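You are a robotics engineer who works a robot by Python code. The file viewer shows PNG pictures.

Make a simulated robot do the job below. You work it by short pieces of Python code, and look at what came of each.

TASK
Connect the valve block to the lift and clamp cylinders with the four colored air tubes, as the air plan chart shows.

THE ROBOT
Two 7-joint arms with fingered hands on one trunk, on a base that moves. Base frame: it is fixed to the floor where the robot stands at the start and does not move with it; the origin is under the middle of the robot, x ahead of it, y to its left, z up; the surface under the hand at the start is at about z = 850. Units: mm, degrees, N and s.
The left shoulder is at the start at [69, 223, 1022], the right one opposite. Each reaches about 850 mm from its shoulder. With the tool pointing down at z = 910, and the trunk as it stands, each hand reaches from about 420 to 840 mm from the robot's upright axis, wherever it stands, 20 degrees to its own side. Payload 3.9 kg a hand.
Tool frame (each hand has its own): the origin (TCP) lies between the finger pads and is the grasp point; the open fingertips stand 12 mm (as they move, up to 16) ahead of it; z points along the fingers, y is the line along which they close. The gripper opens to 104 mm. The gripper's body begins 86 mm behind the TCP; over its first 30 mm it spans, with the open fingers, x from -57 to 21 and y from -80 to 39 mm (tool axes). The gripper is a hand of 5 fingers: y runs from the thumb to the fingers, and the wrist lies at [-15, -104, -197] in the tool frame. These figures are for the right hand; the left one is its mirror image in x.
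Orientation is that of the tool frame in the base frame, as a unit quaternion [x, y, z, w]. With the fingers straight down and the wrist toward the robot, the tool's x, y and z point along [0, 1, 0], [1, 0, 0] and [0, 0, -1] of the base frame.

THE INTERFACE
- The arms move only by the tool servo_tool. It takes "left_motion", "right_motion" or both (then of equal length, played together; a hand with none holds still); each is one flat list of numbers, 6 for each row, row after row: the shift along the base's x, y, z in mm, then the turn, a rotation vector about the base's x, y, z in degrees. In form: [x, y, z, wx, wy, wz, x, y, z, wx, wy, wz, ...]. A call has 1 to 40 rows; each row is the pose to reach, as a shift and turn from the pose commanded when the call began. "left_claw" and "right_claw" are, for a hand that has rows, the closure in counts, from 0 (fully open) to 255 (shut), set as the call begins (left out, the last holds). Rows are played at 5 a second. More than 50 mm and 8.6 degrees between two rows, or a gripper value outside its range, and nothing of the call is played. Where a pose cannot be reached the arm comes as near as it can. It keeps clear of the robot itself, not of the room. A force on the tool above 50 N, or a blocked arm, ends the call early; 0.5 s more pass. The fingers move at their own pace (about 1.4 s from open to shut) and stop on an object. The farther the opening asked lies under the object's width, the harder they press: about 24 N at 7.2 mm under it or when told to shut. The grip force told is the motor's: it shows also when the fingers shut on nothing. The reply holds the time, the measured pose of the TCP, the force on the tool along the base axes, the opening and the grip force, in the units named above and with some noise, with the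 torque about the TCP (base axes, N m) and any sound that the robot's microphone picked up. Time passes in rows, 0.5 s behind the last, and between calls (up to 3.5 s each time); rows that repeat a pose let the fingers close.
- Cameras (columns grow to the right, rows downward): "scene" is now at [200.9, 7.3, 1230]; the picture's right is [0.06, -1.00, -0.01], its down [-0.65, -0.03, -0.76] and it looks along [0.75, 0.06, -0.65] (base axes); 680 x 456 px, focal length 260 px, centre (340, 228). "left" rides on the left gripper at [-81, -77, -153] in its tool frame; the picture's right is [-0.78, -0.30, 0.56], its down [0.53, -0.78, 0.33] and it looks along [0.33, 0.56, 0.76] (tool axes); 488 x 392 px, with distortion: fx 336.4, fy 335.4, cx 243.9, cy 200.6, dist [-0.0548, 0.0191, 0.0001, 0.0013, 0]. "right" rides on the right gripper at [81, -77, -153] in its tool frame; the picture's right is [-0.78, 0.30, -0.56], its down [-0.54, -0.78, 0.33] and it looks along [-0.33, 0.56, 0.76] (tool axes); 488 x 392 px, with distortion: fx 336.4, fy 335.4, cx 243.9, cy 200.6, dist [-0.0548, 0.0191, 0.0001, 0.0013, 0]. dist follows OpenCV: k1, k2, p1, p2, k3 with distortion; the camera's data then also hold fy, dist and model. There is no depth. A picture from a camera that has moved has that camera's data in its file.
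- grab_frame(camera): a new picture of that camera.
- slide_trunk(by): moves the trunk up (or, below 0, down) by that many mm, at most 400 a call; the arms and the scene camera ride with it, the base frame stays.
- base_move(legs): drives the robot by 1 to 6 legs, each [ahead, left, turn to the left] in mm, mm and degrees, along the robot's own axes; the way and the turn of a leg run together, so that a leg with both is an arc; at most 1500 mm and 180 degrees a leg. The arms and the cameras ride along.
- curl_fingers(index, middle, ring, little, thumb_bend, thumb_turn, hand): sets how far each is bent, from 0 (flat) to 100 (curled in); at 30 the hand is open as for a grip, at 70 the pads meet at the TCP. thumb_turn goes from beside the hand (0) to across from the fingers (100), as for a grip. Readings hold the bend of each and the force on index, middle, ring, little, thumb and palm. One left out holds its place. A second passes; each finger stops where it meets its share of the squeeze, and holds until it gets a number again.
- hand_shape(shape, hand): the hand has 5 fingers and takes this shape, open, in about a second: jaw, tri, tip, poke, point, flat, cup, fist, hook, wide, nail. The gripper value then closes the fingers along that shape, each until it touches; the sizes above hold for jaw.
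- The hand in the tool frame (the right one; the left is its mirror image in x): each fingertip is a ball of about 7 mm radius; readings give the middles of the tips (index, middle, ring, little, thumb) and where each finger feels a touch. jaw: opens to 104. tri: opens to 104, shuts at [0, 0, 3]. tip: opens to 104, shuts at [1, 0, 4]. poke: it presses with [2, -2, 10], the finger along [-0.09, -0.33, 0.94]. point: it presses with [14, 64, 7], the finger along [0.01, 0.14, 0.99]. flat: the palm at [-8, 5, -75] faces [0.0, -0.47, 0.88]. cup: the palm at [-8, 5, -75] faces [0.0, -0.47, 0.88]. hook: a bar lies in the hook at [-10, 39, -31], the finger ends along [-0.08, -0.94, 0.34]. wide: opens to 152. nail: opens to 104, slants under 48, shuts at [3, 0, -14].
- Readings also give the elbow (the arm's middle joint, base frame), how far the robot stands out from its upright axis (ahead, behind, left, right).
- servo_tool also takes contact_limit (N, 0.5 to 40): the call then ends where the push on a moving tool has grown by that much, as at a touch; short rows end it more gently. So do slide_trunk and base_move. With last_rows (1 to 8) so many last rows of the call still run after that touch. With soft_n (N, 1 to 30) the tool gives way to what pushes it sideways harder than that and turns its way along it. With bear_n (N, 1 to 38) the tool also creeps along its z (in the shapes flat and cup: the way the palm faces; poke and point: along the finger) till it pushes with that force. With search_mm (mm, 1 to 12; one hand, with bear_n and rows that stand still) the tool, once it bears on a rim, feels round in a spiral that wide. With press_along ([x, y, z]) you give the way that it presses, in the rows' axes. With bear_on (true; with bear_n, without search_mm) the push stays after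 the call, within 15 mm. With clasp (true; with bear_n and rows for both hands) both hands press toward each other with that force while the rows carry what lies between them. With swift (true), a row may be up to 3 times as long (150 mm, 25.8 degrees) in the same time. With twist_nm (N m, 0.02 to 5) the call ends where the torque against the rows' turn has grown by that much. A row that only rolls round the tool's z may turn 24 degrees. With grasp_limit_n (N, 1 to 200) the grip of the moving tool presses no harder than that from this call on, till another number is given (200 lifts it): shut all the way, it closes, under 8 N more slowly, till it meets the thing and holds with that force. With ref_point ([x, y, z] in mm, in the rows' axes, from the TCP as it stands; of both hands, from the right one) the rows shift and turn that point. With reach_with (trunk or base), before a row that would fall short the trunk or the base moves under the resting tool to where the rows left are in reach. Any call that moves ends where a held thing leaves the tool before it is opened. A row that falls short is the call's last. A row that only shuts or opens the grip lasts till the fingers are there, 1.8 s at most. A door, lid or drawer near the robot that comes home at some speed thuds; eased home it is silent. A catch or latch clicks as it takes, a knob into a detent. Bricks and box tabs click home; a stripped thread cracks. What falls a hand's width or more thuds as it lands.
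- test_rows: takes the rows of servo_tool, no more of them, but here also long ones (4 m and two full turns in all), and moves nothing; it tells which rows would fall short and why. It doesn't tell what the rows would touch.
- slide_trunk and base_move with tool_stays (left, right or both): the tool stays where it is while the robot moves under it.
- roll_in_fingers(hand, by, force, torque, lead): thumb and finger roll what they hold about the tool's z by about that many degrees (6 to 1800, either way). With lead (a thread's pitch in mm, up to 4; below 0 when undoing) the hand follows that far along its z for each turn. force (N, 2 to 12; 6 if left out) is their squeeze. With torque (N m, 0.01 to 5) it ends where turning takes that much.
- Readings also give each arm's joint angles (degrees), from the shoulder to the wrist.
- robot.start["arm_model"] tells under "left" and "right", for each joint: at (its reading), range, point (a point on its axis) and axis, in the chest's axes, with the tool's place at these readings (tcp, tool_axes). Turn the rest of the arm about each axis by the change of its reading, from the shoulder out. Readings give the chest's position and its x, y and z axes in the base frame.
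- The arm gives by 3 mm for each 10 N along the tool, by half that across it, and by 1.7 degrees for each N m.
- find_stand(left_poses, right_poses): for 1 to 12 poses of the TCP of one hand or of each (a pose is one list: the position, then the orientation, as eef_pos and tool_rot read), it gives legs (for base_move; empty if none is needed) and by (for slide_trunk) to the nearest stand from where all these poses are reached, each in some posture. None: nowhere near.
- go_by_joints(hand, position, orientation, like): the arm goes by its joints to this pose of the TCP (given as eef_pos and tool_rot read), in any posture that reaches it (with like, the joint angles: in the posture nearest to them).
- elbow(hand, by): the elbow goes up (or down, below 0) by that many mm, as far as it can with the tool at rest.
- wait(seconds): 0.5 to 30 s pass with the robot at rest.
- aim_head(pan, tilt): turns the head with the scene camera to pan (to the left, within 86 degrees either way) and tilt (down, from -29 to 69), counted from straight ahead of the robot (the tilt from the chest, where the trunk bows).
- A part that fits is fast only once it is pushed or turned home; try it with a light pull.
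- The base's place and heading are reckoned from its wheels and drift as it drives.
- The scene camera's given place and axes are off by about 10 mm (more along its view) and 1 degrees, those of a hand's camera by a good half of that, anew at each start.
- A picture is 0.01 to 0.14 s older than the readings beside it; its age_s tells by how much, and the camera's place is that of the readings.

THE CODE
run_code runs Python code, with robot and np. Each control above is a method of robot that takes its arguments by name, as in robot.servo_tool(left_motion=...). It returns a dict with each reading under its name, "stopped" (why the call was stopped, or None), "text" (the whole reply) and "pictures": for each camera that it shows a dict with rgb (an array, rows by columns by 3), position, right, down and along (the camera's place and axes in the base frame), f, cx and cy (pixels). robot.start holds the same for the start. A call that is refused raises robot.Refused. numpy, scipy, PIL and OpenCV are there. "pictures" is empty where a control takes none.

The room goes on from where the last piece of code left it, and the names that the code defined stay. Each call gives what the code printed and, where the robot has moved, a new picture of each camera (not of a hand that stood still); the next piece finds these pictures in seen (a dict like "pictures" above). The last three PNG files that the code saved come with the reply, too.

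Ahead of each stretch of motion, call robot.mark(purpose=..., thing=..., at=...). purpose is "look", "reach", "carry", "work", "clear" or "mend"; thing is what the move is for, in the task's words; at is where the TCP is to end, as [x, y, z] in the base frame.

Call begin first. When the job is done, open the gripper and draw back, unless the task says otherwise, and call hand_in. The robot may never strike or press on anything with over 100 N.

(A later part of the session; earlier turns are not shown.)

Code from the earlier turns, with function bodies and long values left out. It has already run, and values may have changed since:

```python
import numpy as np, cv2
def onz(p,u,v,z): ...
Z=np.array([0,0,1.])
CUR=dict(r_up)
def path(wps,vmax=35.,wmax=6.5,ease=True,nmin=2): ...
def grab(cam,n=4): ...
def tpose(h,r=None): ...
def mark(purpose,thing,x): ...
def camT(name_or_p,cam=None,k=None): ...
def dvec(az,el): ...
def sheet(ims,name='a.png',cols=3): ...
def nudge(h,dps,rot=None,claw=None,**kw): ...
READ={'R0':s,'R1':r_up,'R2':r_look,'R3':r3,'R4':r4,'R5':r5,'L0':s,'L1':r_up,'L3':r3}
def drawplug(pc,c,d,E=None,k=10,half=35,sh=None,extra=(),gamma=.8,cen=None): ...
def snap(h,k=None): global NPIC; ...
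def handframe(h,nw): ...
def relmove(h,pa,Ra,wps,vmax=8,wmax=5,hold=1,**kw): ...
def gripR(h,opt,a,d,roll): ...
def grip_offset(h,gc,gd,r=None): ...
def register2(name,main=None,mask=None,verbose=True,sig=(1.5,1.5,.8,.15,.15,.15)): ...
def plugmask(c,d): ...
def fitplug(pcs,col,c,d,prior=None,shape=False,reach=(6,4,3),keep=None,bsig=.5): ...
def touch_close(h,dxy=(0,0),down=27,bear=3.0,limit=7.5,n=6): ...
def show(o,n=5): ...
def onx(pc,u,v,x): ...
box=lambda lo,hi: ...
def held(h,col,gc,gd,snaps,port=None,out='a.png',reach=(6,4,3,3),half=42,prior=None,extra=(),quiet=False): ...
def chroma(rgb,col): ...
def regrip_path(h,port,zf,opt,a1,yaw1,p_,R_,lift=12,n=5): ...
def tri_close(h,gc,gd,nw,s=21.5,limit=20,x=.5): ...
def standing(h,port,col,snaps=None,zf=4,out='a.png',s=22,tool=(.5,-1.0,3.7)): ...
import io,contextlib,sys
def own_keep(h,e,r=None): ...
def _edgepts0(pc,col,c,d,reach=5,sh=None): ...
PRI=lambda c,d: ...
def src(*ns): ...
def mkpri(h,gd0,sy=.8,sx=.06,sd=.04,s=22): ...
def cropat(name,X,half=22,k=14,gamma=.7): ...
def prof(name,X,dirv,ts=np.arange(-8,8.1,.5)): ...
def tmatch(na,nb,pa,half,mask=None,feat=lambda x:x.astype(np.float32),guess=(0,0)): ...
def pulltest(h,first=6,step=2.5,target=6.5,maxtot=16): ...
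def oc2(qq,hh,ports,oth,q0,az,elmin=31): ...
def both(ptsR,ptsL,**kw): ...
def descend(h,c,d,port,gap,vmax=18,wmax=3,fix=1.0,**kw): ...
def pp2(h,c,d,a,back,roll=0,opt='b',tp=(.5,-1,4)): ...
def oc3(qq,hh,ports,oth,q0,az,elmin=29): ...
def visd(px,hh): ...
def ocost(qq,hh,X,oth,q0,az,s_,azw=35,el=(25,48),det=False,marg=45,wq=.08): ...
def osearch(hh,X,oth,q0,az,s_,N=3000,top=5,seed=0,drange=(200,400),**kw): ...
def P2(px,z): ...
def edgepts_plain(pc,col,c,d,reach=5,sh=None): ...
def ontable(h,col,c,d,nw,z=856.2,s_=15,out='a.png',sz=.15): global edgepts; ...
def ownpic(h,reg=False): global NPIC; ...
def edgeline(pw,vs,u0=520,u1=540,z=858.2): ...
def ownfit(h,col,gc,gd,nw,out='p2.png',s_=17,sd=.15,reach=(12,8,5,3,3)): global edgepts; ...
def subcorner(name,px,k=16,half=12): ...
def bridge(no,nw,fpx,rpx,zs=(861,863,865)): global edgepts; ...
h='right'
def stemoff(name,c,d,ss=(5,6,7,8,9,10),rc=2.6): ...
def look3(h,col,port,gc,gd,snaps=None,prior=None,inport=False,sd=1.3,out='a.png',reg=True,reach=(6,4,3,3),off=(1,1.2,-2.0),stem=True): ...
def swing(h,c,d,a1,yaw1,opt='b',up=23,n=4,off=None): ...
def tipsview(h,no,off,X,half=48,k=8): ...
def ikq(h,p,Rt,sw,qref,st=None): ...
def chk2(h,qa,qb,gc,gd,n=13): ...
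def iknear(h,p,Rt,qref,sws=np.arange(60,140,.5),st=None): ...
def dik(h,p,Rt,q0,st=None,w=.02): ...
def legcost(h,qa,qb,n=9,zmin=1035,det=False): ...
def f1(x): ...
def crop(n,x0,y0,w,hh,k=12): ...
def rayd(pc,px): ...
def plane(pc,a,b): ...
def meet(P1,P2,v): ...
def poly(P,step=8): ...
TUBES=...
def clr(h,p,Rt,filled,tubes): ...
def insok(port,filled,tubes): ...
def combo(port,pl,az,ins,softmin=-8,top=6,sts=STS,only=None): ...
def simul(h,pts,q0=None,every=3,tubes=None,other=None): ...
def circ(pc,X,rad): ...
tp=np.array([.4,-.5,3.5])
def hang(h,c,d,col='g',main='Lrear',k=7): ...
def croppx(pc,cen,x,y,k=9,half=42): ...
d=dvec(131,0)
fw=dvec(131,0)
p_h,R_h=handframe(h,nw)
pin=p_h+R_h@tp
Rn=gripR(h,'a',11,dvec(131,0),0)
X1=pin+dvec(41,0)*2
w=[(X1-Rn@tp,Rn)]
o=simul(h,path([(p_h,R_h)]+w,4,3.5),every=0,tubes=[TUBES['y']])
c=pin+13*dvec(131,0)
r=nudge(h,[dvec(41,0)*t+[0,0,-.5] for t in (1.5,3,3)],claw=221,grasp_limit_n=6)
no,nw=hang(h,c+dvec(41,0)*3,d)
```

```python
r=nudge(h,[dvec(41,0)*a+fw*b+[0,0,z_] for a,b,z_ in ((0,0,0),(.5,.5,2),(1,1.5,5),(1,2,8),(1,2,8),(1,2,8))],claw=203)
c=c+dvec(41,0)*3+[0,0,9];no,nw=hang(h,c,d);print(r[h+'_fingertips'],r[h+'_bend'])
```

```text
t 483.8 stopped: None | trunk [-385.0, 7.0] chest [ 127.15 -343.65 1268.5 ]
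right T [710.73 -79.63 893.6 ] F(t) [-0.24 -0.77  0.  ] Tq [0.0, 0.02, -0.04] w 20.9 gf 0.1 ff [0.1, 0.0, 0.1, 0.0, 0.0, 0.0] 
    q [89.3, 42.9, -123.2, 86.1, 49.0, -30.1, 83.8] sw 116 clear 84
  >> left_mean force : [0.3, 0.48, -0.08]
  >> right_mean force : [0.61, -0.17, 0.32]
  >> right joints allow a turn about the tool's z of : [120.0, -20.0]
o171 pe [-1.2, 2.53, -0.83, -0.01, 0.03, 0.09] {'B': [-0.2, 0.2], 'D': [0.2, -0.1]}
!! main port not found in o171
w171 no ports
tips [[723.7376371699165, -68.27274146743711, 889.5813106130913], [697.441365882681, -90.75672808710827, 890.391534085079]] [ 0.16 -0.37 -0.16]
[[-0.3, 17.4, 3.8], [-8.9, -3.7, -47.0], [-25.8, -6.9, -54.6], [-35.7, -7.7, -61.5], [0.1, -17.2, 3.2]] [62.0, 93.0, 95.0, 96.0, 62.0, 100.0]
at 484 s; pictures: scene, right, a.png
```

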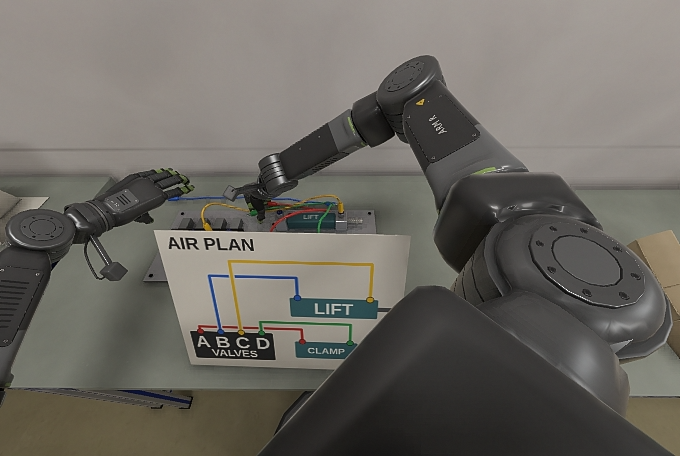

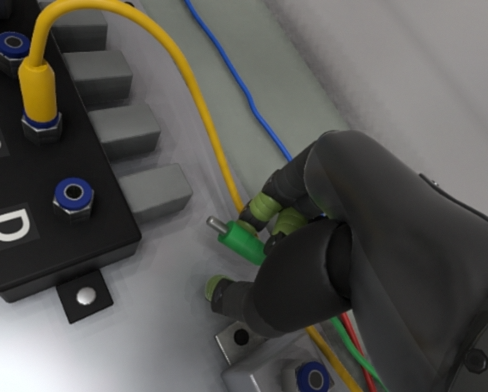

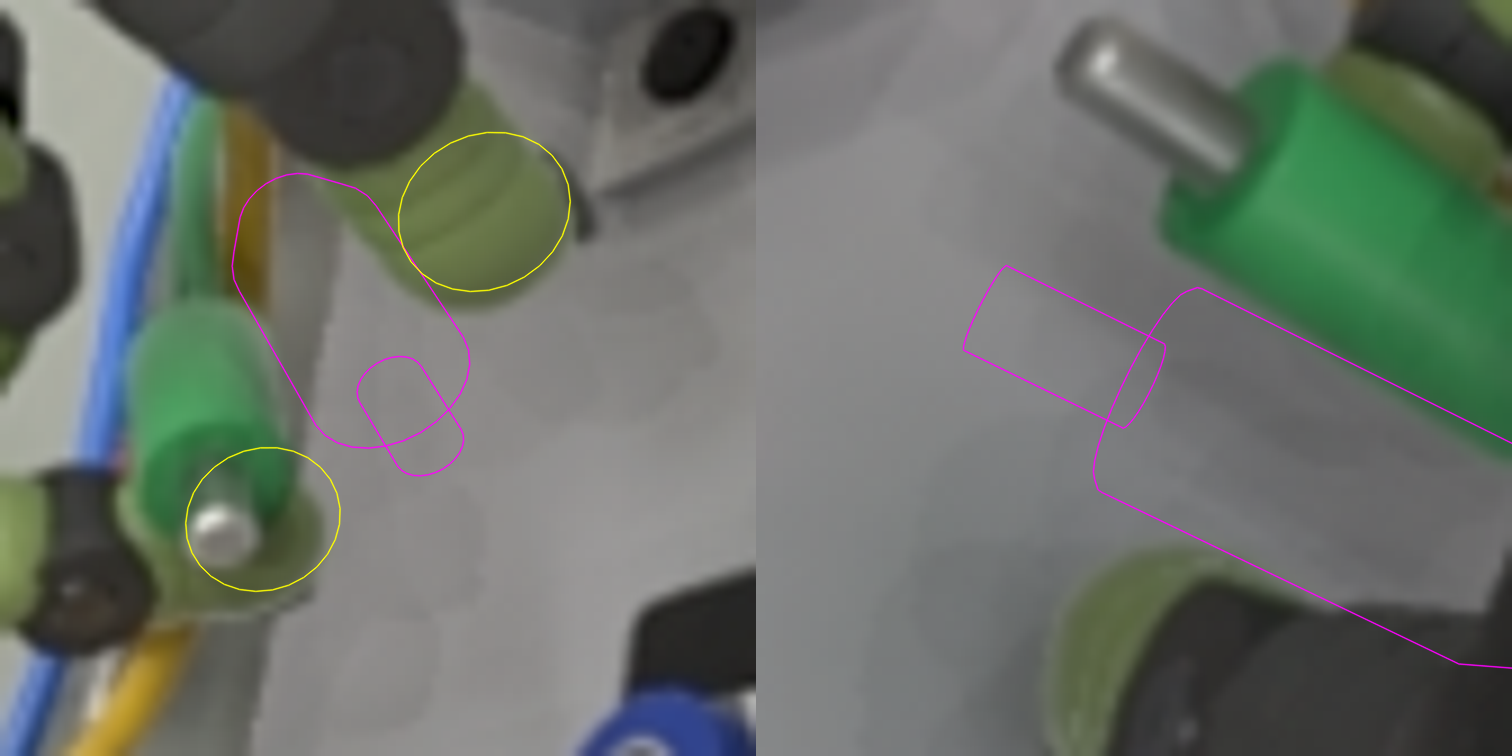

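```python
h='right'
no,nw=snap(h)
register2(no,'Lrear',sig=(2.5,2.5,1.2,.2,.2,.2));register2(nw,None,sig=(3,3,1.5,.2,.2,.2))
from PIL import Image
po=camT(no);pw=camT(nw)
sc=grab('scene',6)
Image.fromarray(po['rgb']).resize((1220,980),Image.BICUBIC).save('o.png')
Image.fromarray(pw['rgb']).resize((1220,980),Image.BICUBIC).save('w.png')
Image.fromarray(sc['rgb']).resize((1360,912),Image.BICUBIC).save('s.png')
print(no,nw,tpose(h))
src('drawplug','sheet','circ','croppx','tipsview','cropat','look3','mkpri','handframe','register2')
```

```text
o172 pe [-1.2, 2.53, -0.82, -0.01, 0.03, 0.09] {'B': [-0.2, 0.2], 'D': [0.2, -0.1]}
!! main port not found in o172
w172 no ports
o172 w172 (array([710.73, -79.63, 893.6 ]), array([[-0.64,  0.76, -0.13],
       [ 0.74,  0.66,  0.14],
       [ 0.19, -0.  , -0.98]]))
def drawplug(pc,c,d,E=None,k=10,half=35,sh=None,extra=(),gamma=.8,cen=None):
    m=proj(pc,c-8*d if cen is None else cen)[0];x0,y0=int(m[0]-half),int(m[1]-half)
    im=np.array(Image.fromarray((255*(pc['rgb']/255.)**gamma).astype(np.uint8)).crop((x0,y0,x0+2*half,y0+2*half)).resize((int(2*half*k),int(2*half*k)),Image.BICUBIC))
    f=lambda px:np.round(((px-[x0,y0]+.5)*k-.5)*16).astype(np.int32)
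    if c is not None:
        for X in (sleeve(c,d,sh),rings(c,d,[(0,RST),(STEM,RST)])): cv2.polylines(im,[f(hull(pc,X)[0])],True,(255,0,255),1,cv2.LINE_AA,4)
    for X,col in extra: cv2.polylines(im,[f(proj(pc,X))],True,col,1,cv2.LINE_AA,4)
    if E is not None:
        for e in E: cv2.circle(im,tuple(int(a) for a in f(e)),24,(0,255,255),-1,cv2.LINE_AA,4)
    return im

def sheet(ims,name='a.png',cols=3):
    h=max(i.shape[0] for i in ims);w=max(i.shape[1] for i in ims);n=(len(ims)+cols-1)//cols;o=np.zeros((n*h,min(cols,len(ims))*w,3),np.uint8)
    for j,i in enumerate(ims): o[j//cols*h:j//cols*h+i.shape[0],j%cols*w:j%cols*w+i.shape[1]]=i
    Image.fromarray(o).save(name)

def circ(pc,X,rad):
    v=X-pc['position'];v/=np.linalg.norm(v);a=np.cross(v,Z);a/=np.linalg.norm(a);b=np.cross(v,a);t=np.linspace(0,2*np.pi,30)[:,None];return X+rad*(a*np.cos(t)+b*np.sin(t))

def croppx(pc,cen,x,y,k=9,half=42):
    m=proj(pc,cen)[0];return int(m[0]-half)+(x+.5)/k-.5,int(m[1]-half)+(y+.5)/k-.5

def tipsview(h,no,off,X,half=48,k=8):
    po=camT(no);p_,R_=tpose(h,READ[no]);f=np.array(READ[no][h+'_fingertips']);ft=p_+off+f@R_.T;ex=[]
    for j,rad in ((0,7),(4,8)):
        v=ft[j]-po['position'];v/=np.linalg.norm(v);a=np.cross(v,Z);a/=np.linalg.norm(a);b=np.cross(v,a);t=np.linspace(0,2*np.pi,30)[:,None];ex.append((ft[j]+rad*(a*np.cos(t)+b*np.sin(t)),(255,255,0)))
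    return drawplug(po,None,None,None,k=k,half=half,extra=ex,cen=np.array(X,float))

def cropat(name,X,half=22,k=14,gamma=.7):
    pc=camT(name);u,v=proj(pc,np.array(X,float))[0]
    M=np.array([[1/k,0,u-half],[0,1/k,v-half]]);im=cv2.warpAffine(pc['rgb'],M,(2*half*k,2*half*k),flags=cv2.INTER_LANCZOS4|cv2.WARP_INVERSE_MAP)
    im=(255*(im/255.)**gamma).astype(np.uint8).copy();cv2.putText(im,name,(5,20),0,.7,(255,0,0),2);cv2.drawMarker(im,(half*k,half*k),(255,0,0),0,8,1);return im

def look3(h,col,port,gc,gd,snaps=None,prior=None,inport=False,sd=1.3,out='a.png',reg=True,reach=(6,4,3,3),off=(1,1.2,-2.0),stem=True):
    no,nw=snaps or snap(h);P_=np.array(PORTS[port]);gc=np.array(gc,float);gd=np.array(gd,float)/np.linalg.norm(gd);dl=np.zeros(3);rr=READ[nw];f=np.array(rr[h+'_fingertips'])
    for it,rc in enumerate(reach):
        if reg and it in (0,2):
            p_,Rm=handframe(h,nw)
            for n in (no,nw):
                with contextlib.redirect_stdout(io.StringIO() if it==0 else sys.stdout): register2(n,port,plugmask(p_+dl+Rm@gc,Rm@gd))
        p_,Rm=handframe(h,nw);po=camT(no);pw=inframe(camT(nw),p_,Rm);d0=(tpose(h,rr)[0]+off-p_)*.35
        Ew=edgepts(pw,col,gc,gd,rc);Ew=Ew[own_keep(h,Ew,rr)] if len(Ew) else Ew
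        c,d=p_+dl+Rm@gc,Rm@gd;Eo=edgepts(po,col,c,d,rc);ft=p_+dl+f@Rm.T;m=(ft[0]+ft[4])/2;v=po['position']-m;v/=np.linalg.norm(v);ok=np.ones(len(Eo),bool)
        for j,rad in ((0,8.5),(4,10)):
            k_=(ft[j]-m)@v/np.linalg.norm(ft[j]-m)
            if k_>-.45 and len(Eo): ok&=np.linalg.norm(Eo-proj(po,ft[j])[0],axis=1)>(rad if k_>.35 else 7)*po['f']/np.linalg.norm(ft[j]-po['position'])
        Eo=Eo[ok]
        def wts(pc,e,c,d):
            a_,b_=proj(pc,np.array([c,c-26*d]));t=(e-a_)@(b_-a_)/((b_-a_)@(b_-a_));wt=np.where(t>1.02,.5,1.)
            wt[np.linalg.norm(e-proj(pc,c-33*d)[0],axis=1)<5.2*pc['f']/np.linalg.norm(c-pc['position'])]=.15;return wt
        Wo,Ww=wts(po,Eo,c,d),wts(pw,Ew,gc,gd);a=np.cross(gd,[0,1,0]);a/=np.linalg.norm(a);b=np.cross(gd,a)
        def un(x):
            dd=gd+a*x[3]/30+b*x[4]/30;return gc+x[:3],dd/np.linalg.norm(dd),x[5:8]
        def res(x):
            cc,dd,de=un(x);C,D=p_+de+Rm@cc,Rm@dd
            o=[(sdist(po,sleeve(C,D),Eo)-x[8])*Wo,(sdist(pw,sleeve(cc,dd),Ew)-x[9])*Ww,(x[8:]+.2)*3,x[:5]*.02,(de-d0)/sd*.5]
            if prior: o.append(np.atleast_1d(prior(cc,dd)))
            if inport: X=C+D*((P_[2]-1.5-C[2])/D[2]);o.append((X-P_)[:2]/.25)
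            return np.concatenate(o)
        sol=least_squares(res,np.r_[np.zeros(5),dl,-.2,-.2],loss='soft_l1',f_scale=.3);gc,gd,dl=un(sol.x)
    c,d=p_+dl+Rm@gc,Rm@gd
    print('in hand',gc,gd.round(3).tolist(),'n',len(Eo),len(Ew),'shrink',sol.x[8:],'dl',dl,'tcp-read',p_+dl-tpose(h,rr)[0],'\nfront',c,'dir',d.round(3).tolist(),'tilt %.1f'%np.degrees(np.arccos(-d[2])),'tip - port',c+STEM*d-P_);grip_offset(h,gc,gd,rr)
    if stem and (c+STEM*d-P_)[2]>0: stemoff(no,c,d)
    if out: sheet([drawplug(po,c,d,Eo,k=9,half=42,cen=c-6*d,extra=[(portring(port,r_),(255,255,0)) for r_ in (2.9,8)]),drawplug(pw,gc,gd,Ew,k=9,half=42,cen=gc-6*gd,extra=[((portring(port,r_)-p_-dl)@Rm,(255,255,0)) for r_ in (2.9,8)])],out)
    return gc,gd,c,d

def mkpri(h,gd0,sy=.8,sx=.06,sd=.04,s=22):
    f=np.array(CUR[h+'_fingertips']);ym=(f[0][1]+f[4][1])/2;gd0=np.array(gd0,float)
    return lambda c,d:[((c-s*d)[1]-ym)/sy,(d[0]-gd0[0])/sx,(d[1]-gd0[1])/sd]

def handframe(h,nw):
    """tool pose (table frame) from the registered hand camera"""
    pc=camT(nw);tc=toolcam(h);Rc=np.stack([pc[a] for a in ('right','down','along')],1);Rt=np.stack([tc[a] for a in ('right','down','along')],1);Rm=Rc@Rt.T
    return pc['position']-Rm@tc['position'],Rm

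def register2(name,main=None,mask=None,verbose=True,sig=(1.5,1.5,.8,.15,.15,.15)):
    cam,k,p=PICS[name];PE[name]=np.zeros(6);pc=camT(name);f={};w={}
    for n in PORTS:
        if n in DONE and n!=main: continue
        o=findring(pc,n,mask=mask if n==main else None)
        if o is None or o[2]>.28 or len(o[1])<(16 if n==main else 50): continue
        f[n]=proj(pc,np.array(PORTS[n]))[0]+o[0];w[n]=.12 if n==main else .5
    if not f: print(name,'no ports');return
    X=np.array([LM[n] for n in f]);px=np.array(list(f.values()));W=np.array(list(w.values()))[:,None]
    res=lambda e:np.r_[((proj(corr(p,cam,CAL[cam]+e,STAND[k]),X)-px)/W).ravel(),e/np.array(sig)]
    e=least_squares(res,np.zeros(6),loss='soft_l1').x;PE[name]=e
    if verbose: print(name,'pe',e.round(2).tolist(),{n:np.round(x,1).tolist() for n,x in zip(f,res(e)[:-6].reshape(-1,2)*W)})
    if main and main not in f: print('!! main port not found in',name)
at 484 s; pictures: o.png, w.png, s.png
```

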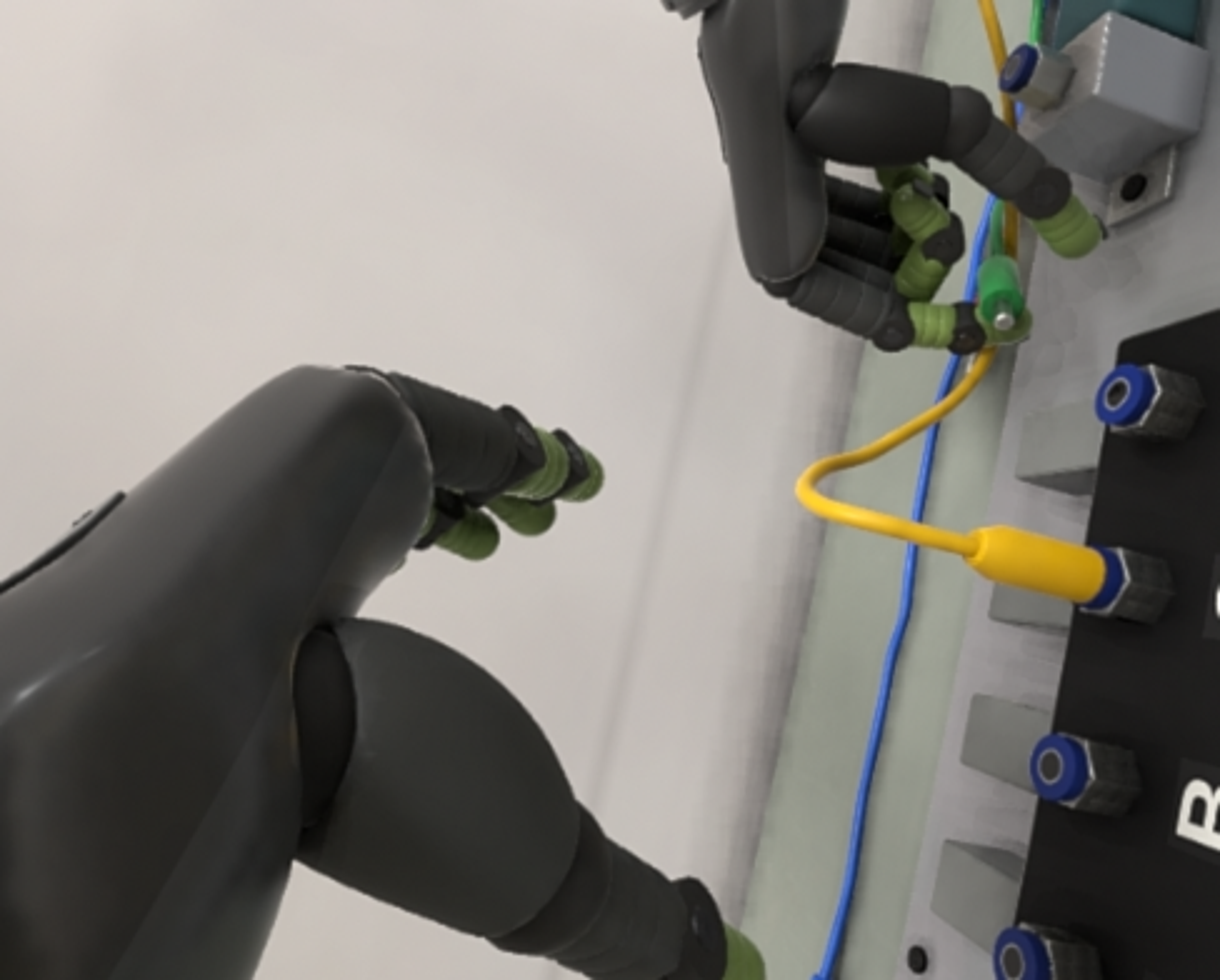

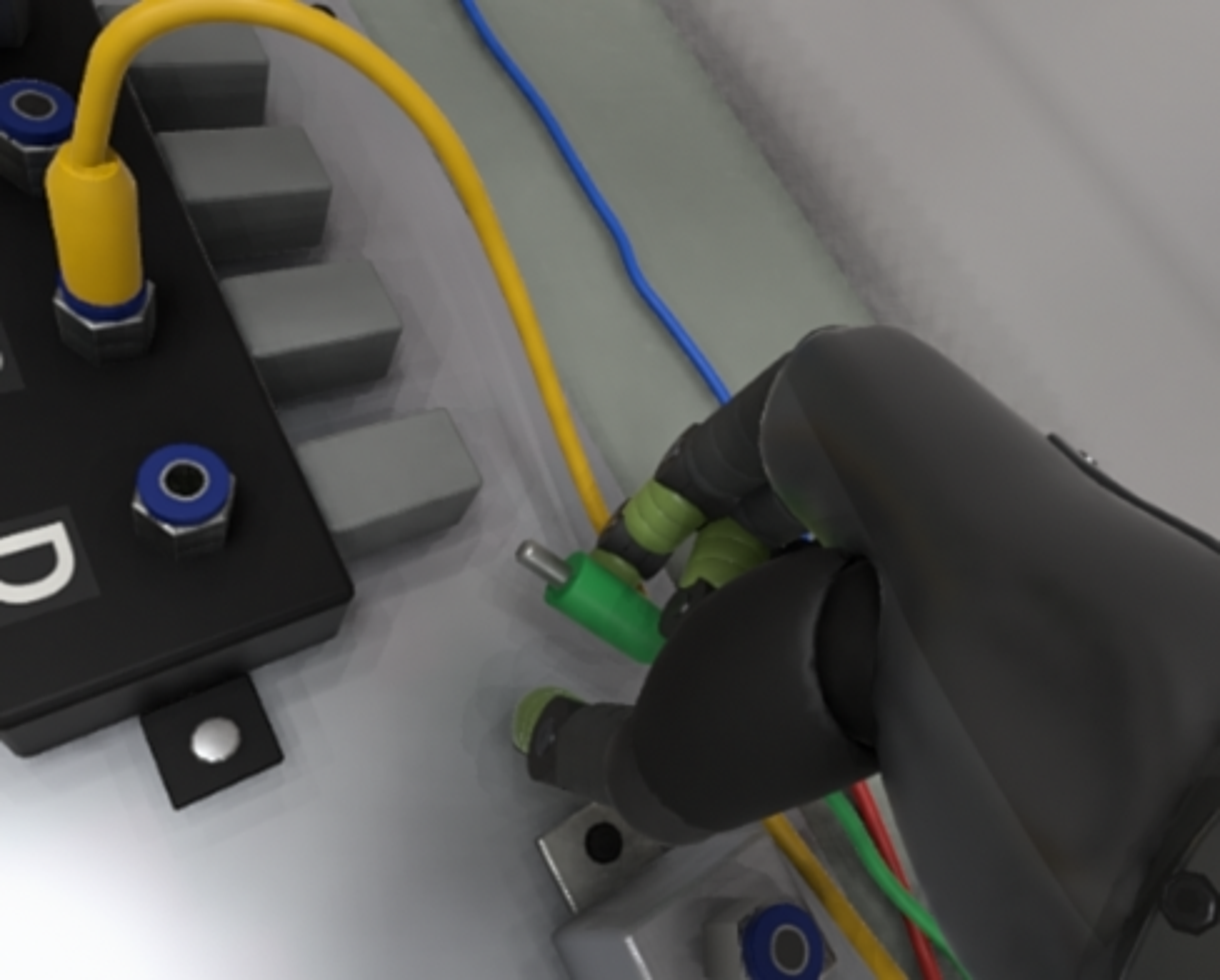

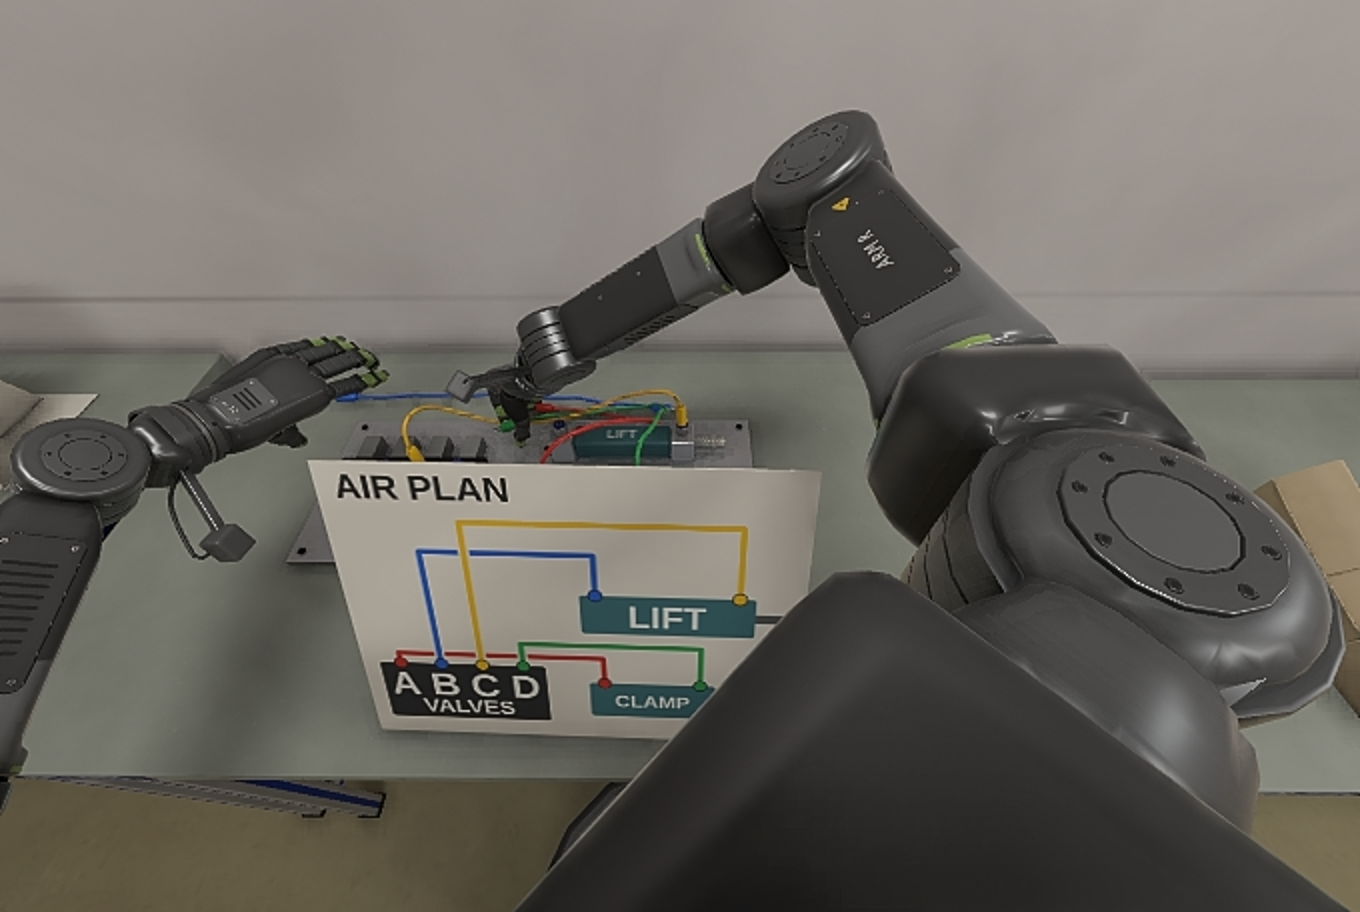

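```python
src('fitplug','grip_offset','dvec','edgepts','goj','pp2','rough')
p_h,R_h=handframe(h,nw);print(p_h,tpose(h)[0])
f=np.array(CUR[h+'_fingertips']);print(f, CUR[h+'_finger bends'] if h+'_finger bends' in CUR else [k for k in CUR if k.startswith(h)])
c0=np.array([708,-68,896.]);d0=dvec(128,0)
ft=p_h+f@R_h.T;print(ft)
sheet([drawplug(po,c0,d0,None,k=9,half=42,extra=[(circ(po,ft[j],7),(255,255,0)) for j in (0,4)],cen=c0),drawplug(pw,c0,d0,None,k=9,half=42,extra=[(circ(pw,ft[j],7),(255,255,0)) for j in (0,4)],cen=c0),drawplug(po,None,d0,None,k=9,half=42,cen=c0),drawplug(pw,None,d0,None,k=9,half=42,cen=c0)],'a.png',cols=2)
```

```text
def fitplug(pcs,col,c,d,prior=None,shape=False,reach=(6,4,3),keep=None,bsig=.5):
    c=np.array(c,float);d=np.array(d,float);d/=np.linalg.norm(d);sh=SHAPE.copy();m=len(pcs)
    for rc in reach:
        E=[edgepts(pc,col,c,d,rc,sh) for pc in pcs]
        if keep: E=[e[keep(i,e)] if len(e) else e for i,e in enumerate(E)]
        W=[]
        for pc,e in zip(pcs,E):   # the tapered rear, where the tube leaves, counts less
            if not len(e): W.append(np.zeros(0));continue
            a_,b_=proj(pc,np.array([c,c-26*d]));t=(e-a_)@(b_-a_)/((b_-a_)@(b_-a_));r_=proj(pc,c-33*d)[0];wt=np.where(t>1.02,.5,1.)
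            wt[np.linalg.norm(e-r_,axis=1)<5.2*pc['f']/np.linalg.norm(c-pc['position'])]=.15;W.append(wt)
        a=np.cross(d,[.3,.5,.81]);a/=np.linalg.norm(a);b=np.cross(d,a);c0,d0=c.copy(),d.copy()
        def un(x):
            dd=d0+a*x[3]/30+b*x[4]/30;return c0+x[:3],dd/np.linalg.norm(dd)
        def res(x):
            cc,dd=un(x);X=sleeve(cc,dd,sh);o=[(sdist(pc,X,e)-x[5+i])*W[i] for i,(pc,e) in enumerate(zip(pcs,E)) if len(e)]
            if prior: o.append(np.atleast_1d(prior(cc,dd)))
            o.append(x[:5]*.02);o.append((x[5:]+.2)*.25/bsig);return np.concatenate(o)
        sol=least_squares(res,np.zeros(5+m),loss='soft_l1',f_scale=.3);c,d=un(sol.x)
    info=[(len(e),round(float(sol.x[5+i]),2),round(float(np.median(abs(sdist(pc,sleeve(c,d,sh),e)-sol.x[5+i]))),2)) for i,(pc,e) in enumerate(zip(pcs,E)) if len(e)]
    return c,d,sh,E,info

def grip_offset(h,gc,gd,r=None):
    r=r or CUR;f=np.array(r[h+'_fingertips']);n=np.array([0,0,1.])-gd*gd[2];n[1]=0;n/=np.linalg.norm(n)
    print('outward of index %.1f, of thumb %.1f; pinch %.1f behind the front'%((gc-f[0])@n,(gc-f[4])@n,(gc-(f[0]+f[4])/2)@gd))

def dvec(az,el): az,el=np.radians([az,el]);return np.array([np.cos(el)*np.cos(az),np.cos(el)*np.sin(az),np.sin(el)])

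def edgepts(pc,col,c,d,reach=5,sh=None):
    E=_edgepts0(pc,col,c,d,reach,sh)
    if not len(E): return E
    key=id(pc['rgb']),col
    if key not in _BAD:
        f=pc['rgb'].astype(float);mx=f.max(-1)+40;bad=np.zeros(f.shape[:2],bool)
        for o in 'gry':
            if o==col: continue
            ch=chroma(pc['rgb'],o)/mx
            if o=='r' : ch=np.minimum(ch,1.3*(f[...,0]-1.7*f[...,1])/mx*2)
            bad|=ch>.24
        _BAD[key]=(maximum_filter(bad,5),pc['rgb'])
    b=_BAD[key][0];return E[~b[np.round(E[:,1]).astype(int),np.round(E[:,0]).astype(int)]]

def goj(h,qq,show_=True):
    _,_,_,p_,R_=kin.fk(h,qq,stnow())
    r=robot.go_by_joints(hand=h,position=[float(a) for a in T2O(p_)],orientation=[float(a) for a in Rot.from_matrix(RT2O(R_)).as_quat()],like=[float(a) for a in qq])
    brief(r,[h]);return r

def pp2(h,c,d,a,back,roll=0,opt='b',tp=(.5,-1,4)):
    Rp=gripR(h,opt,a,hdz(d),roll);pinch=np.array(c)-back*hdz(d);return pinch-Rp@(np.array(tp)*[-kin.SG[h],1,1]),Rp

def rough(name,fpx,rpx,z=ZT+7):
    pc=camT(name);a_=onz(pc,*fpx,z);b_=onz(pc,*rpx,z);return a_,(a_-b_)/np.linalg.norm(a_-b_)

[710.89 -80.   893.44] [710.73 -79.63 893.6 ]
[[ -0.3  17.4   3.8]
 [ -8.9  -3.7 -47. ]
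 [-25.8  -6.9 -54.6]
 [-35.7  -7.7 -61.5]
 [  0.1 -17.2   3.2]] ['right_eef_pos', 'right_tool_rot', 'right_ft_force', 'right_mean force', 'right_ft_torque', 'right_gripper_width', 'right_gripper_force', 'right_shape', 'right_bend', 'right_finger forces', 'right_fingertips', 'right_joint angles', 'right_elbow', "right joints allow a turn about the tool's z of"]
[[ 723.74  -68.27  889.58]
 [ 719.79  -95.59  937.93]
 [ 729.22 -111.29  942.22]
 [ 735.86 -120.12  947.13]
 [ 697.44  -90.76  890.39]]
at 484 s; pictures: a.png
```

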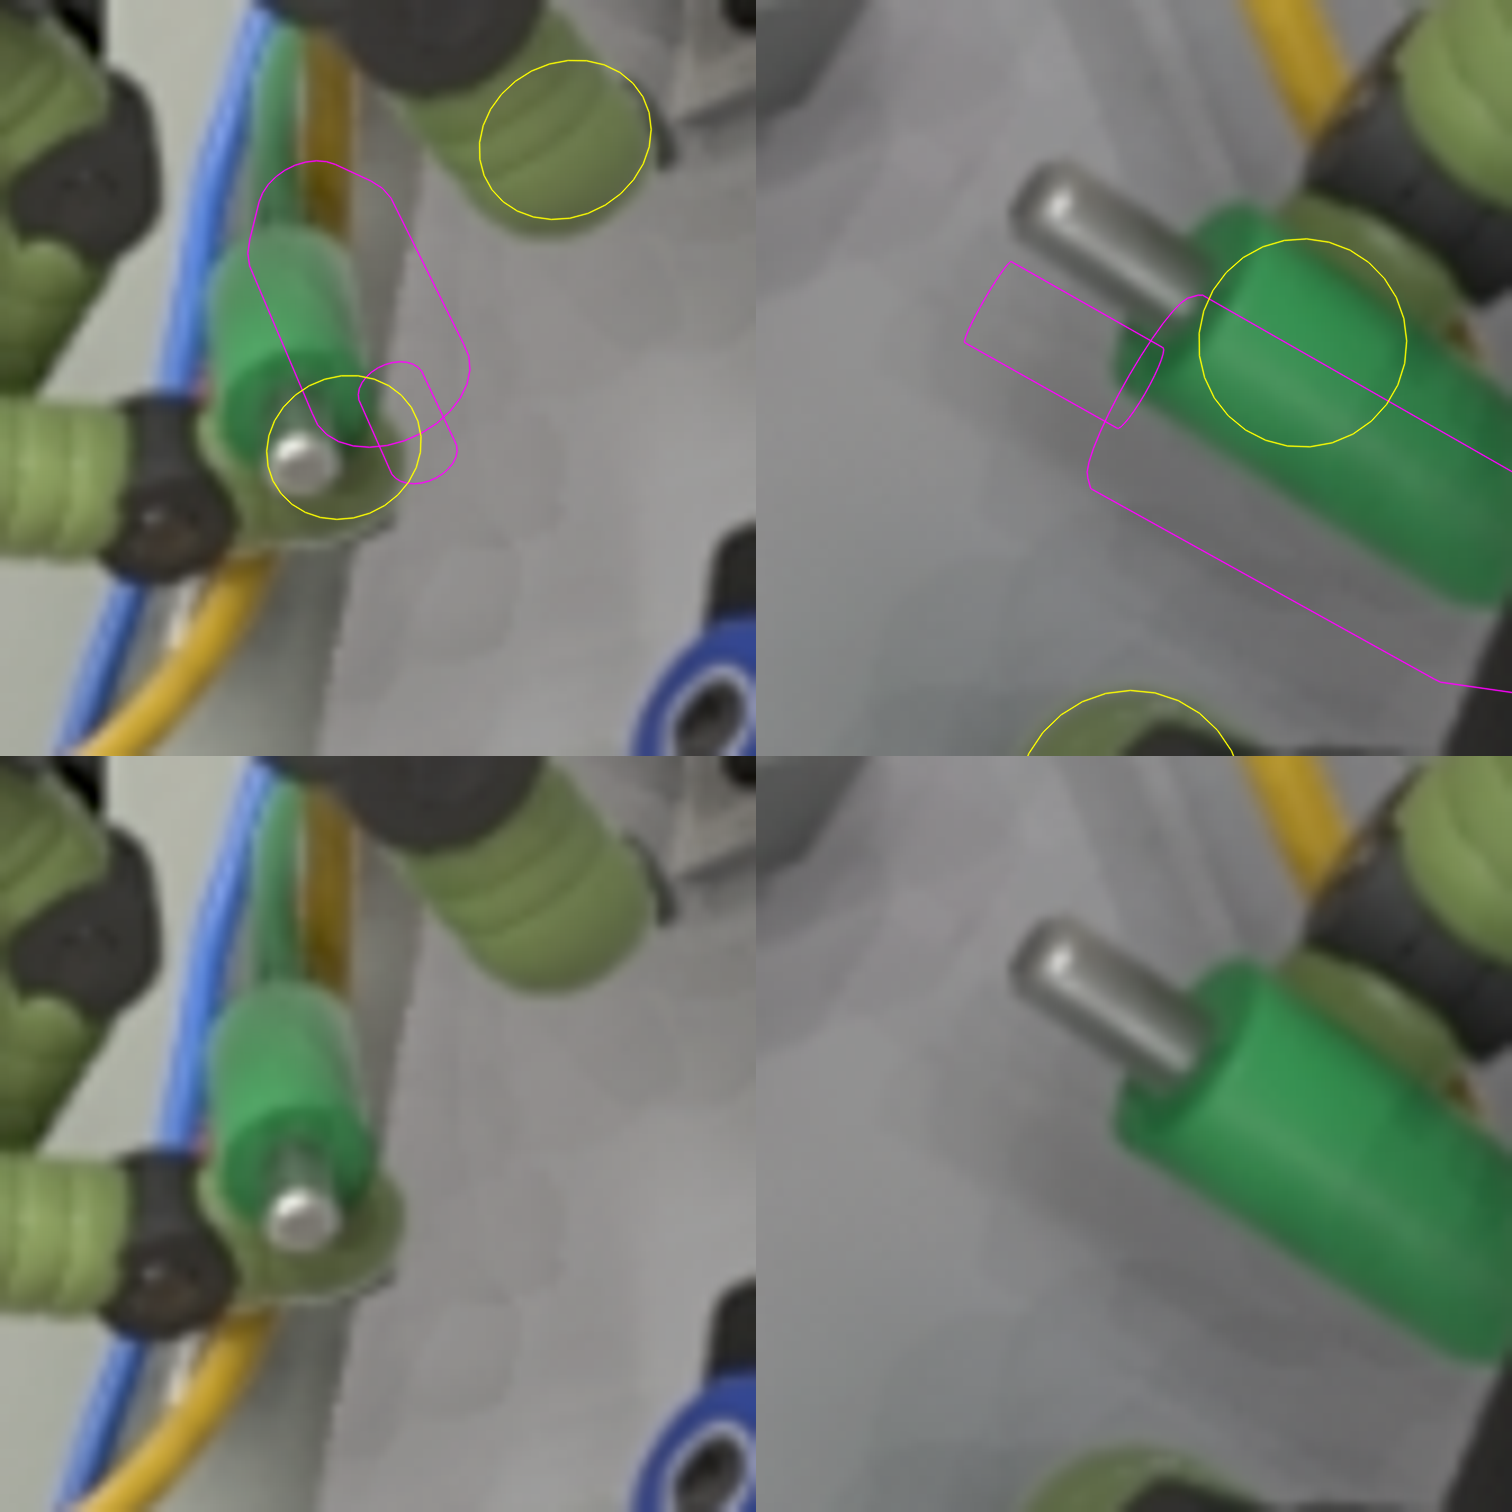

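```python
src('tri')
def tri2(po,pw,cen,a,b):
    A=np.zeros((3,3));Bv=np.zeros(3);L=[]
    for pc,px in ((po,a),(pw,b)):
        o,d=pc['position'],None
        u,v=croppx(pc,cen,*px);X=onz(pc,u,v,880.);d=X-o;d/=np.linalg.norm(d);M=np.eye(3)-np.outer(d,d);A+=M;Bv+=M@o;L.append((o,M))
    X=np.linalg.solve(A,Bv);return X,[round(float(np.linalg.norm(M@(X-o))),2) for o,M in L]
t_,e1=tri2(po,pw,c0,(302,464),(289,199));f_,e2=tri2(po,pw,c0,(297,422),(434,302));print(t_,e1,f_,e2,t_-f_,np.linalg.norm(t_-f_))
c1,d1,_,E,info=fitplug([po,pw],'g',f_,t_-f_,reach=(3,3,2))
print(c1,d1,np.degrees(np.arctan2(d1[1],d1[0])),np.degrees(np.arcsin(d1[2])),info)
gc=(c1-p_h)@R_h;gd=d1@R_h;print(gc,gd);grip_offset(h,gc,gd)
sheet([drawplug(po,c1,d1,E[0],k=9,half=42,extra=[(circ(po,ft[j],7),(255,255,0)) for j in (0,4)],cen=c0),drawplug(pw,c1,d1,E[1],k=9,half=42,extra=[(circ(pw,ft[j],7),(255,255,0)) for j in (0,4)],cen=c0)],'a.png',cols=2)
print(CUR['right_bend'],CUR['right_finger forces'])
```

```text
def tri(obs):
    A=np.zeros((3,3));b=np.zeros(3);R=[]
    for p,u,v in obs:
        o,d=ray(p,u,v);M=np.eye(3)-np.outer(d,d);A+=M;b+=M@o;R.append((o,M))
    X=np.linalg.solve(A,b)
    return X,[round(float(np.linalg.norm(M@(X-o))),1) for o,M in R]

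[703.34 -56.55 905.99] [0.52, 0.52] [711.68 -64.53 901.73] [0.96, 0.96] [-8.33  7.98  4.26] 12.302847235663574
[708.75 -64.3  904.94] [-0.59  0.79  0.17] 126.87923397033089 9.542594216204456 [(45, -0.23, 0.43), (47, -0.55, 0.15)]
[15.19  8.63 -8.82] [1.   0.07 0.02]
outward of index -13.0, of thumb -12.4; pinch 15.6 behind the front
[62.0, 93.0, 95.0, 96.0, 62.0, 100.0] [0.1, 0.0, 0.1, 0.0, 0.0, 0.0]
at 484 s; pictures: a.png
```

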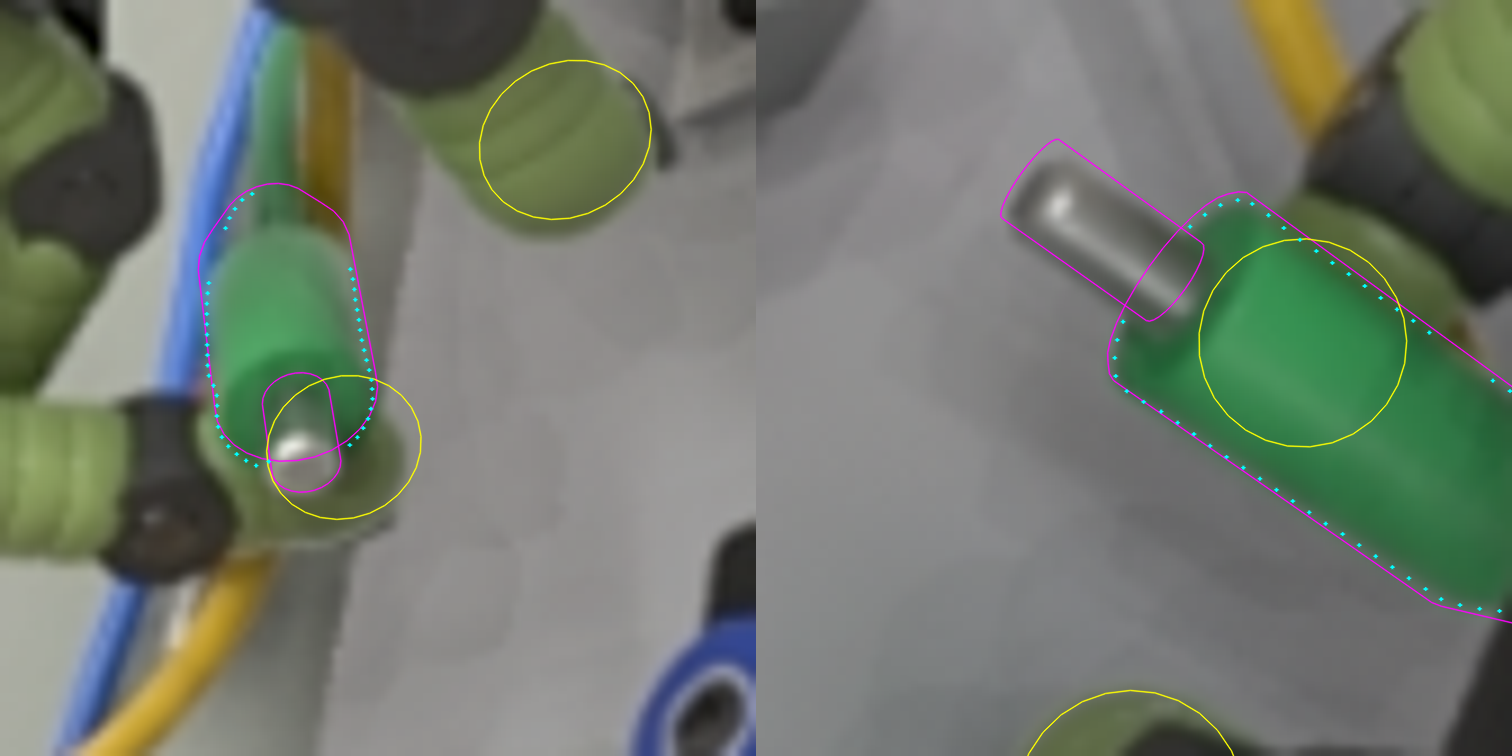

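```python
p0,R0=tpose(h);yv=R0[:,1]
R1=gripR(h,'a',19,dvec(129,0),0);ft0=p0+R0@np.array([0,0,3.5]);ft1=ft0+6*yv+7*Z;p1=ft1-R1@np.array([0,0,3.5])
pm=ft0+4.5*yv+2.5*Z;Rm_=gripR(h,'a',14,dvec(130,0),0)
wps=[(pm-Rm_@np.array([0,0,3.5]),Rm_),(p1,R1)]
o=simul(h,path([(p0,R0)]+wps,3,2.5),every=1,tubes=[TUBES['r']])
mark('mend','green tube plug',p1)
r=relmove(h,p0,R0,wps,vmax=3,wmax=2.5,hold=2)
def hfit(c,d,reach=(7,5,3,2),col='g'):
    no,nw=snap(h)
    with contextlib.redirect_stdout(io.StringIO()): register2(no,None,sig=(2.5,2.5,1.2,.2,.2,.2));register2(nw,None,sig=(3,3,1.5,.2,.2,.2))
    return hfit2(no,nw,c,d,reach,col)
def hfit2(no,nw,c,d,reach=(7,5,3,2),col='g',cen=None):
    po,pw=camT(no),camT(nw);p_h,R_h=handframe(h,nw);f=np.array(READ[nw][h+'_fingertips']);ft=p_h+f@R_h.T;cen=np.array(c,float) if cen is None else cen
    E=[None,None]
    if reach: c,d,_,E,info=fitplug([po,pw],col,c,d,reach=reach);print(info)
    gc=(c-p_h)@R_h;gd=d@R_h;print(no,nw,'front',c,'az %.1f el %.1f'%(np.degrees(np.arctan2(d[1],d[0])),np.degrees(np.arcsin(d[2]))),'in hand',gc,gd,'tips',f[0],f[4],'ff',READ[nw][h+'_finger forces']);grip_offset(h,gc,gd,READ[nw])
    sheet([drawplug(pc,c,d,e,k=9,half=42,extra=[(circ(pc,ft[j],7),(255,255,0)) for j in (0,4)],cen=cen) for pc,e in zip((po,pw),E)]+[drawplug(pc,None,d,None,k=9,half=42,cen=cen) for pc in (po,pw)],'a.png',cols=2)
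    return no,nw,c,d,gc,gd
c0=c1+[2,2,-2];no,nw,c2,d2,gc,gd=hfit(c0,d1)
```

```text
x y z | q1..q7 | sw arm big low soft other
[[ 711.59  -78.92  893.98   89.06   42.43 -123.12   85.12   49.74  -29.36   83.56  116.46   83.53  115.3    23.84   47.39   90.74]
 [ 713.15  -77.65  894.9    88.8    42.76 -122.83   84.68   50.17  -28.21   83.69  116.32   83.05  117.96   23.97   48.2    90.98]
 [ 714.49  -76.69  896.5    88.42   43.43 -122.37   84.35   50.67  -26.54   83.98  116.04   82.49  121.28   24.04   48.69   92.76]
 [ 715.22  -76.27  898.26   88.11   44.18 -122.02   84.11   51.45  -24.66   84.07  115.85   82.2   124.54   24.     48.76   95.79]
 [ 715.5   -76.12  899.68   87.91   44.72 -121.79   84.01   51.99  -23.38   84.15  115.72   82.07  126.67   24.11   48.7    98.28]
 [ 715.54  -76.09  900.44   87.8    45.   -121.67   84.     52.24  -22.76   84.21  115.64   82.03  127.66   24.21   48.63   99.65]
 [ 715.54  -76.09  900.44   87.8    45.   -121.67   84.     52.24  -22.76   84.21  115.64   82.03  127.66   24.21   48.63   99.65]]
rows 6 min [ 82.03 115.3   23.84  47.39  90.74] limit margin [ 80.94  65.43  23.88  58.88 111.76  85.64  87.79]
t 485.7 stopped: None | trunk [-385.0, 7.0] chest [ 127.24 -343.69 1268.5 ]
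right T [715.89 -78.65 901.2 ] F(t) [ 0.67  0.03 -0.2 ] Tq [0.0, 0.0, 0.03] w 21.2 gf 0.0 ff [0.0, 0.1, 0.0, 0.0, 0.1, 0.0] 
    q [87.4, 46.1, -120.8, 85.0, 51.2, -23.0, 84.2] sw 115 clear 82
  >> left_mean force : [0.04, 0.07, 0.07]
  >> right_mean force : [-0.15, -0.4, 0.21]
  >> right joints allow a turn about the tool's z of : [120.0, -20.0]
[(11, -0.17, 0.23), (10, -0.22, 0.26)]
o173 w173 front [704.82 -64.99 908.33] az 137.3 el -0.1 in hand [19.64 -1.49 -1.52] [ 0.93 -0.14  0.33] tips [-0.3 17.4  3.8] [  0.1 -17.2   3.2] ff [0.0, 0.1, 0.0, 0.0, 0.1, 0.0]
outward of index -11.5, of thumb -10.8; pinch 17.0 behind the front
at 486 s; pictures: scene, right, a.png
```

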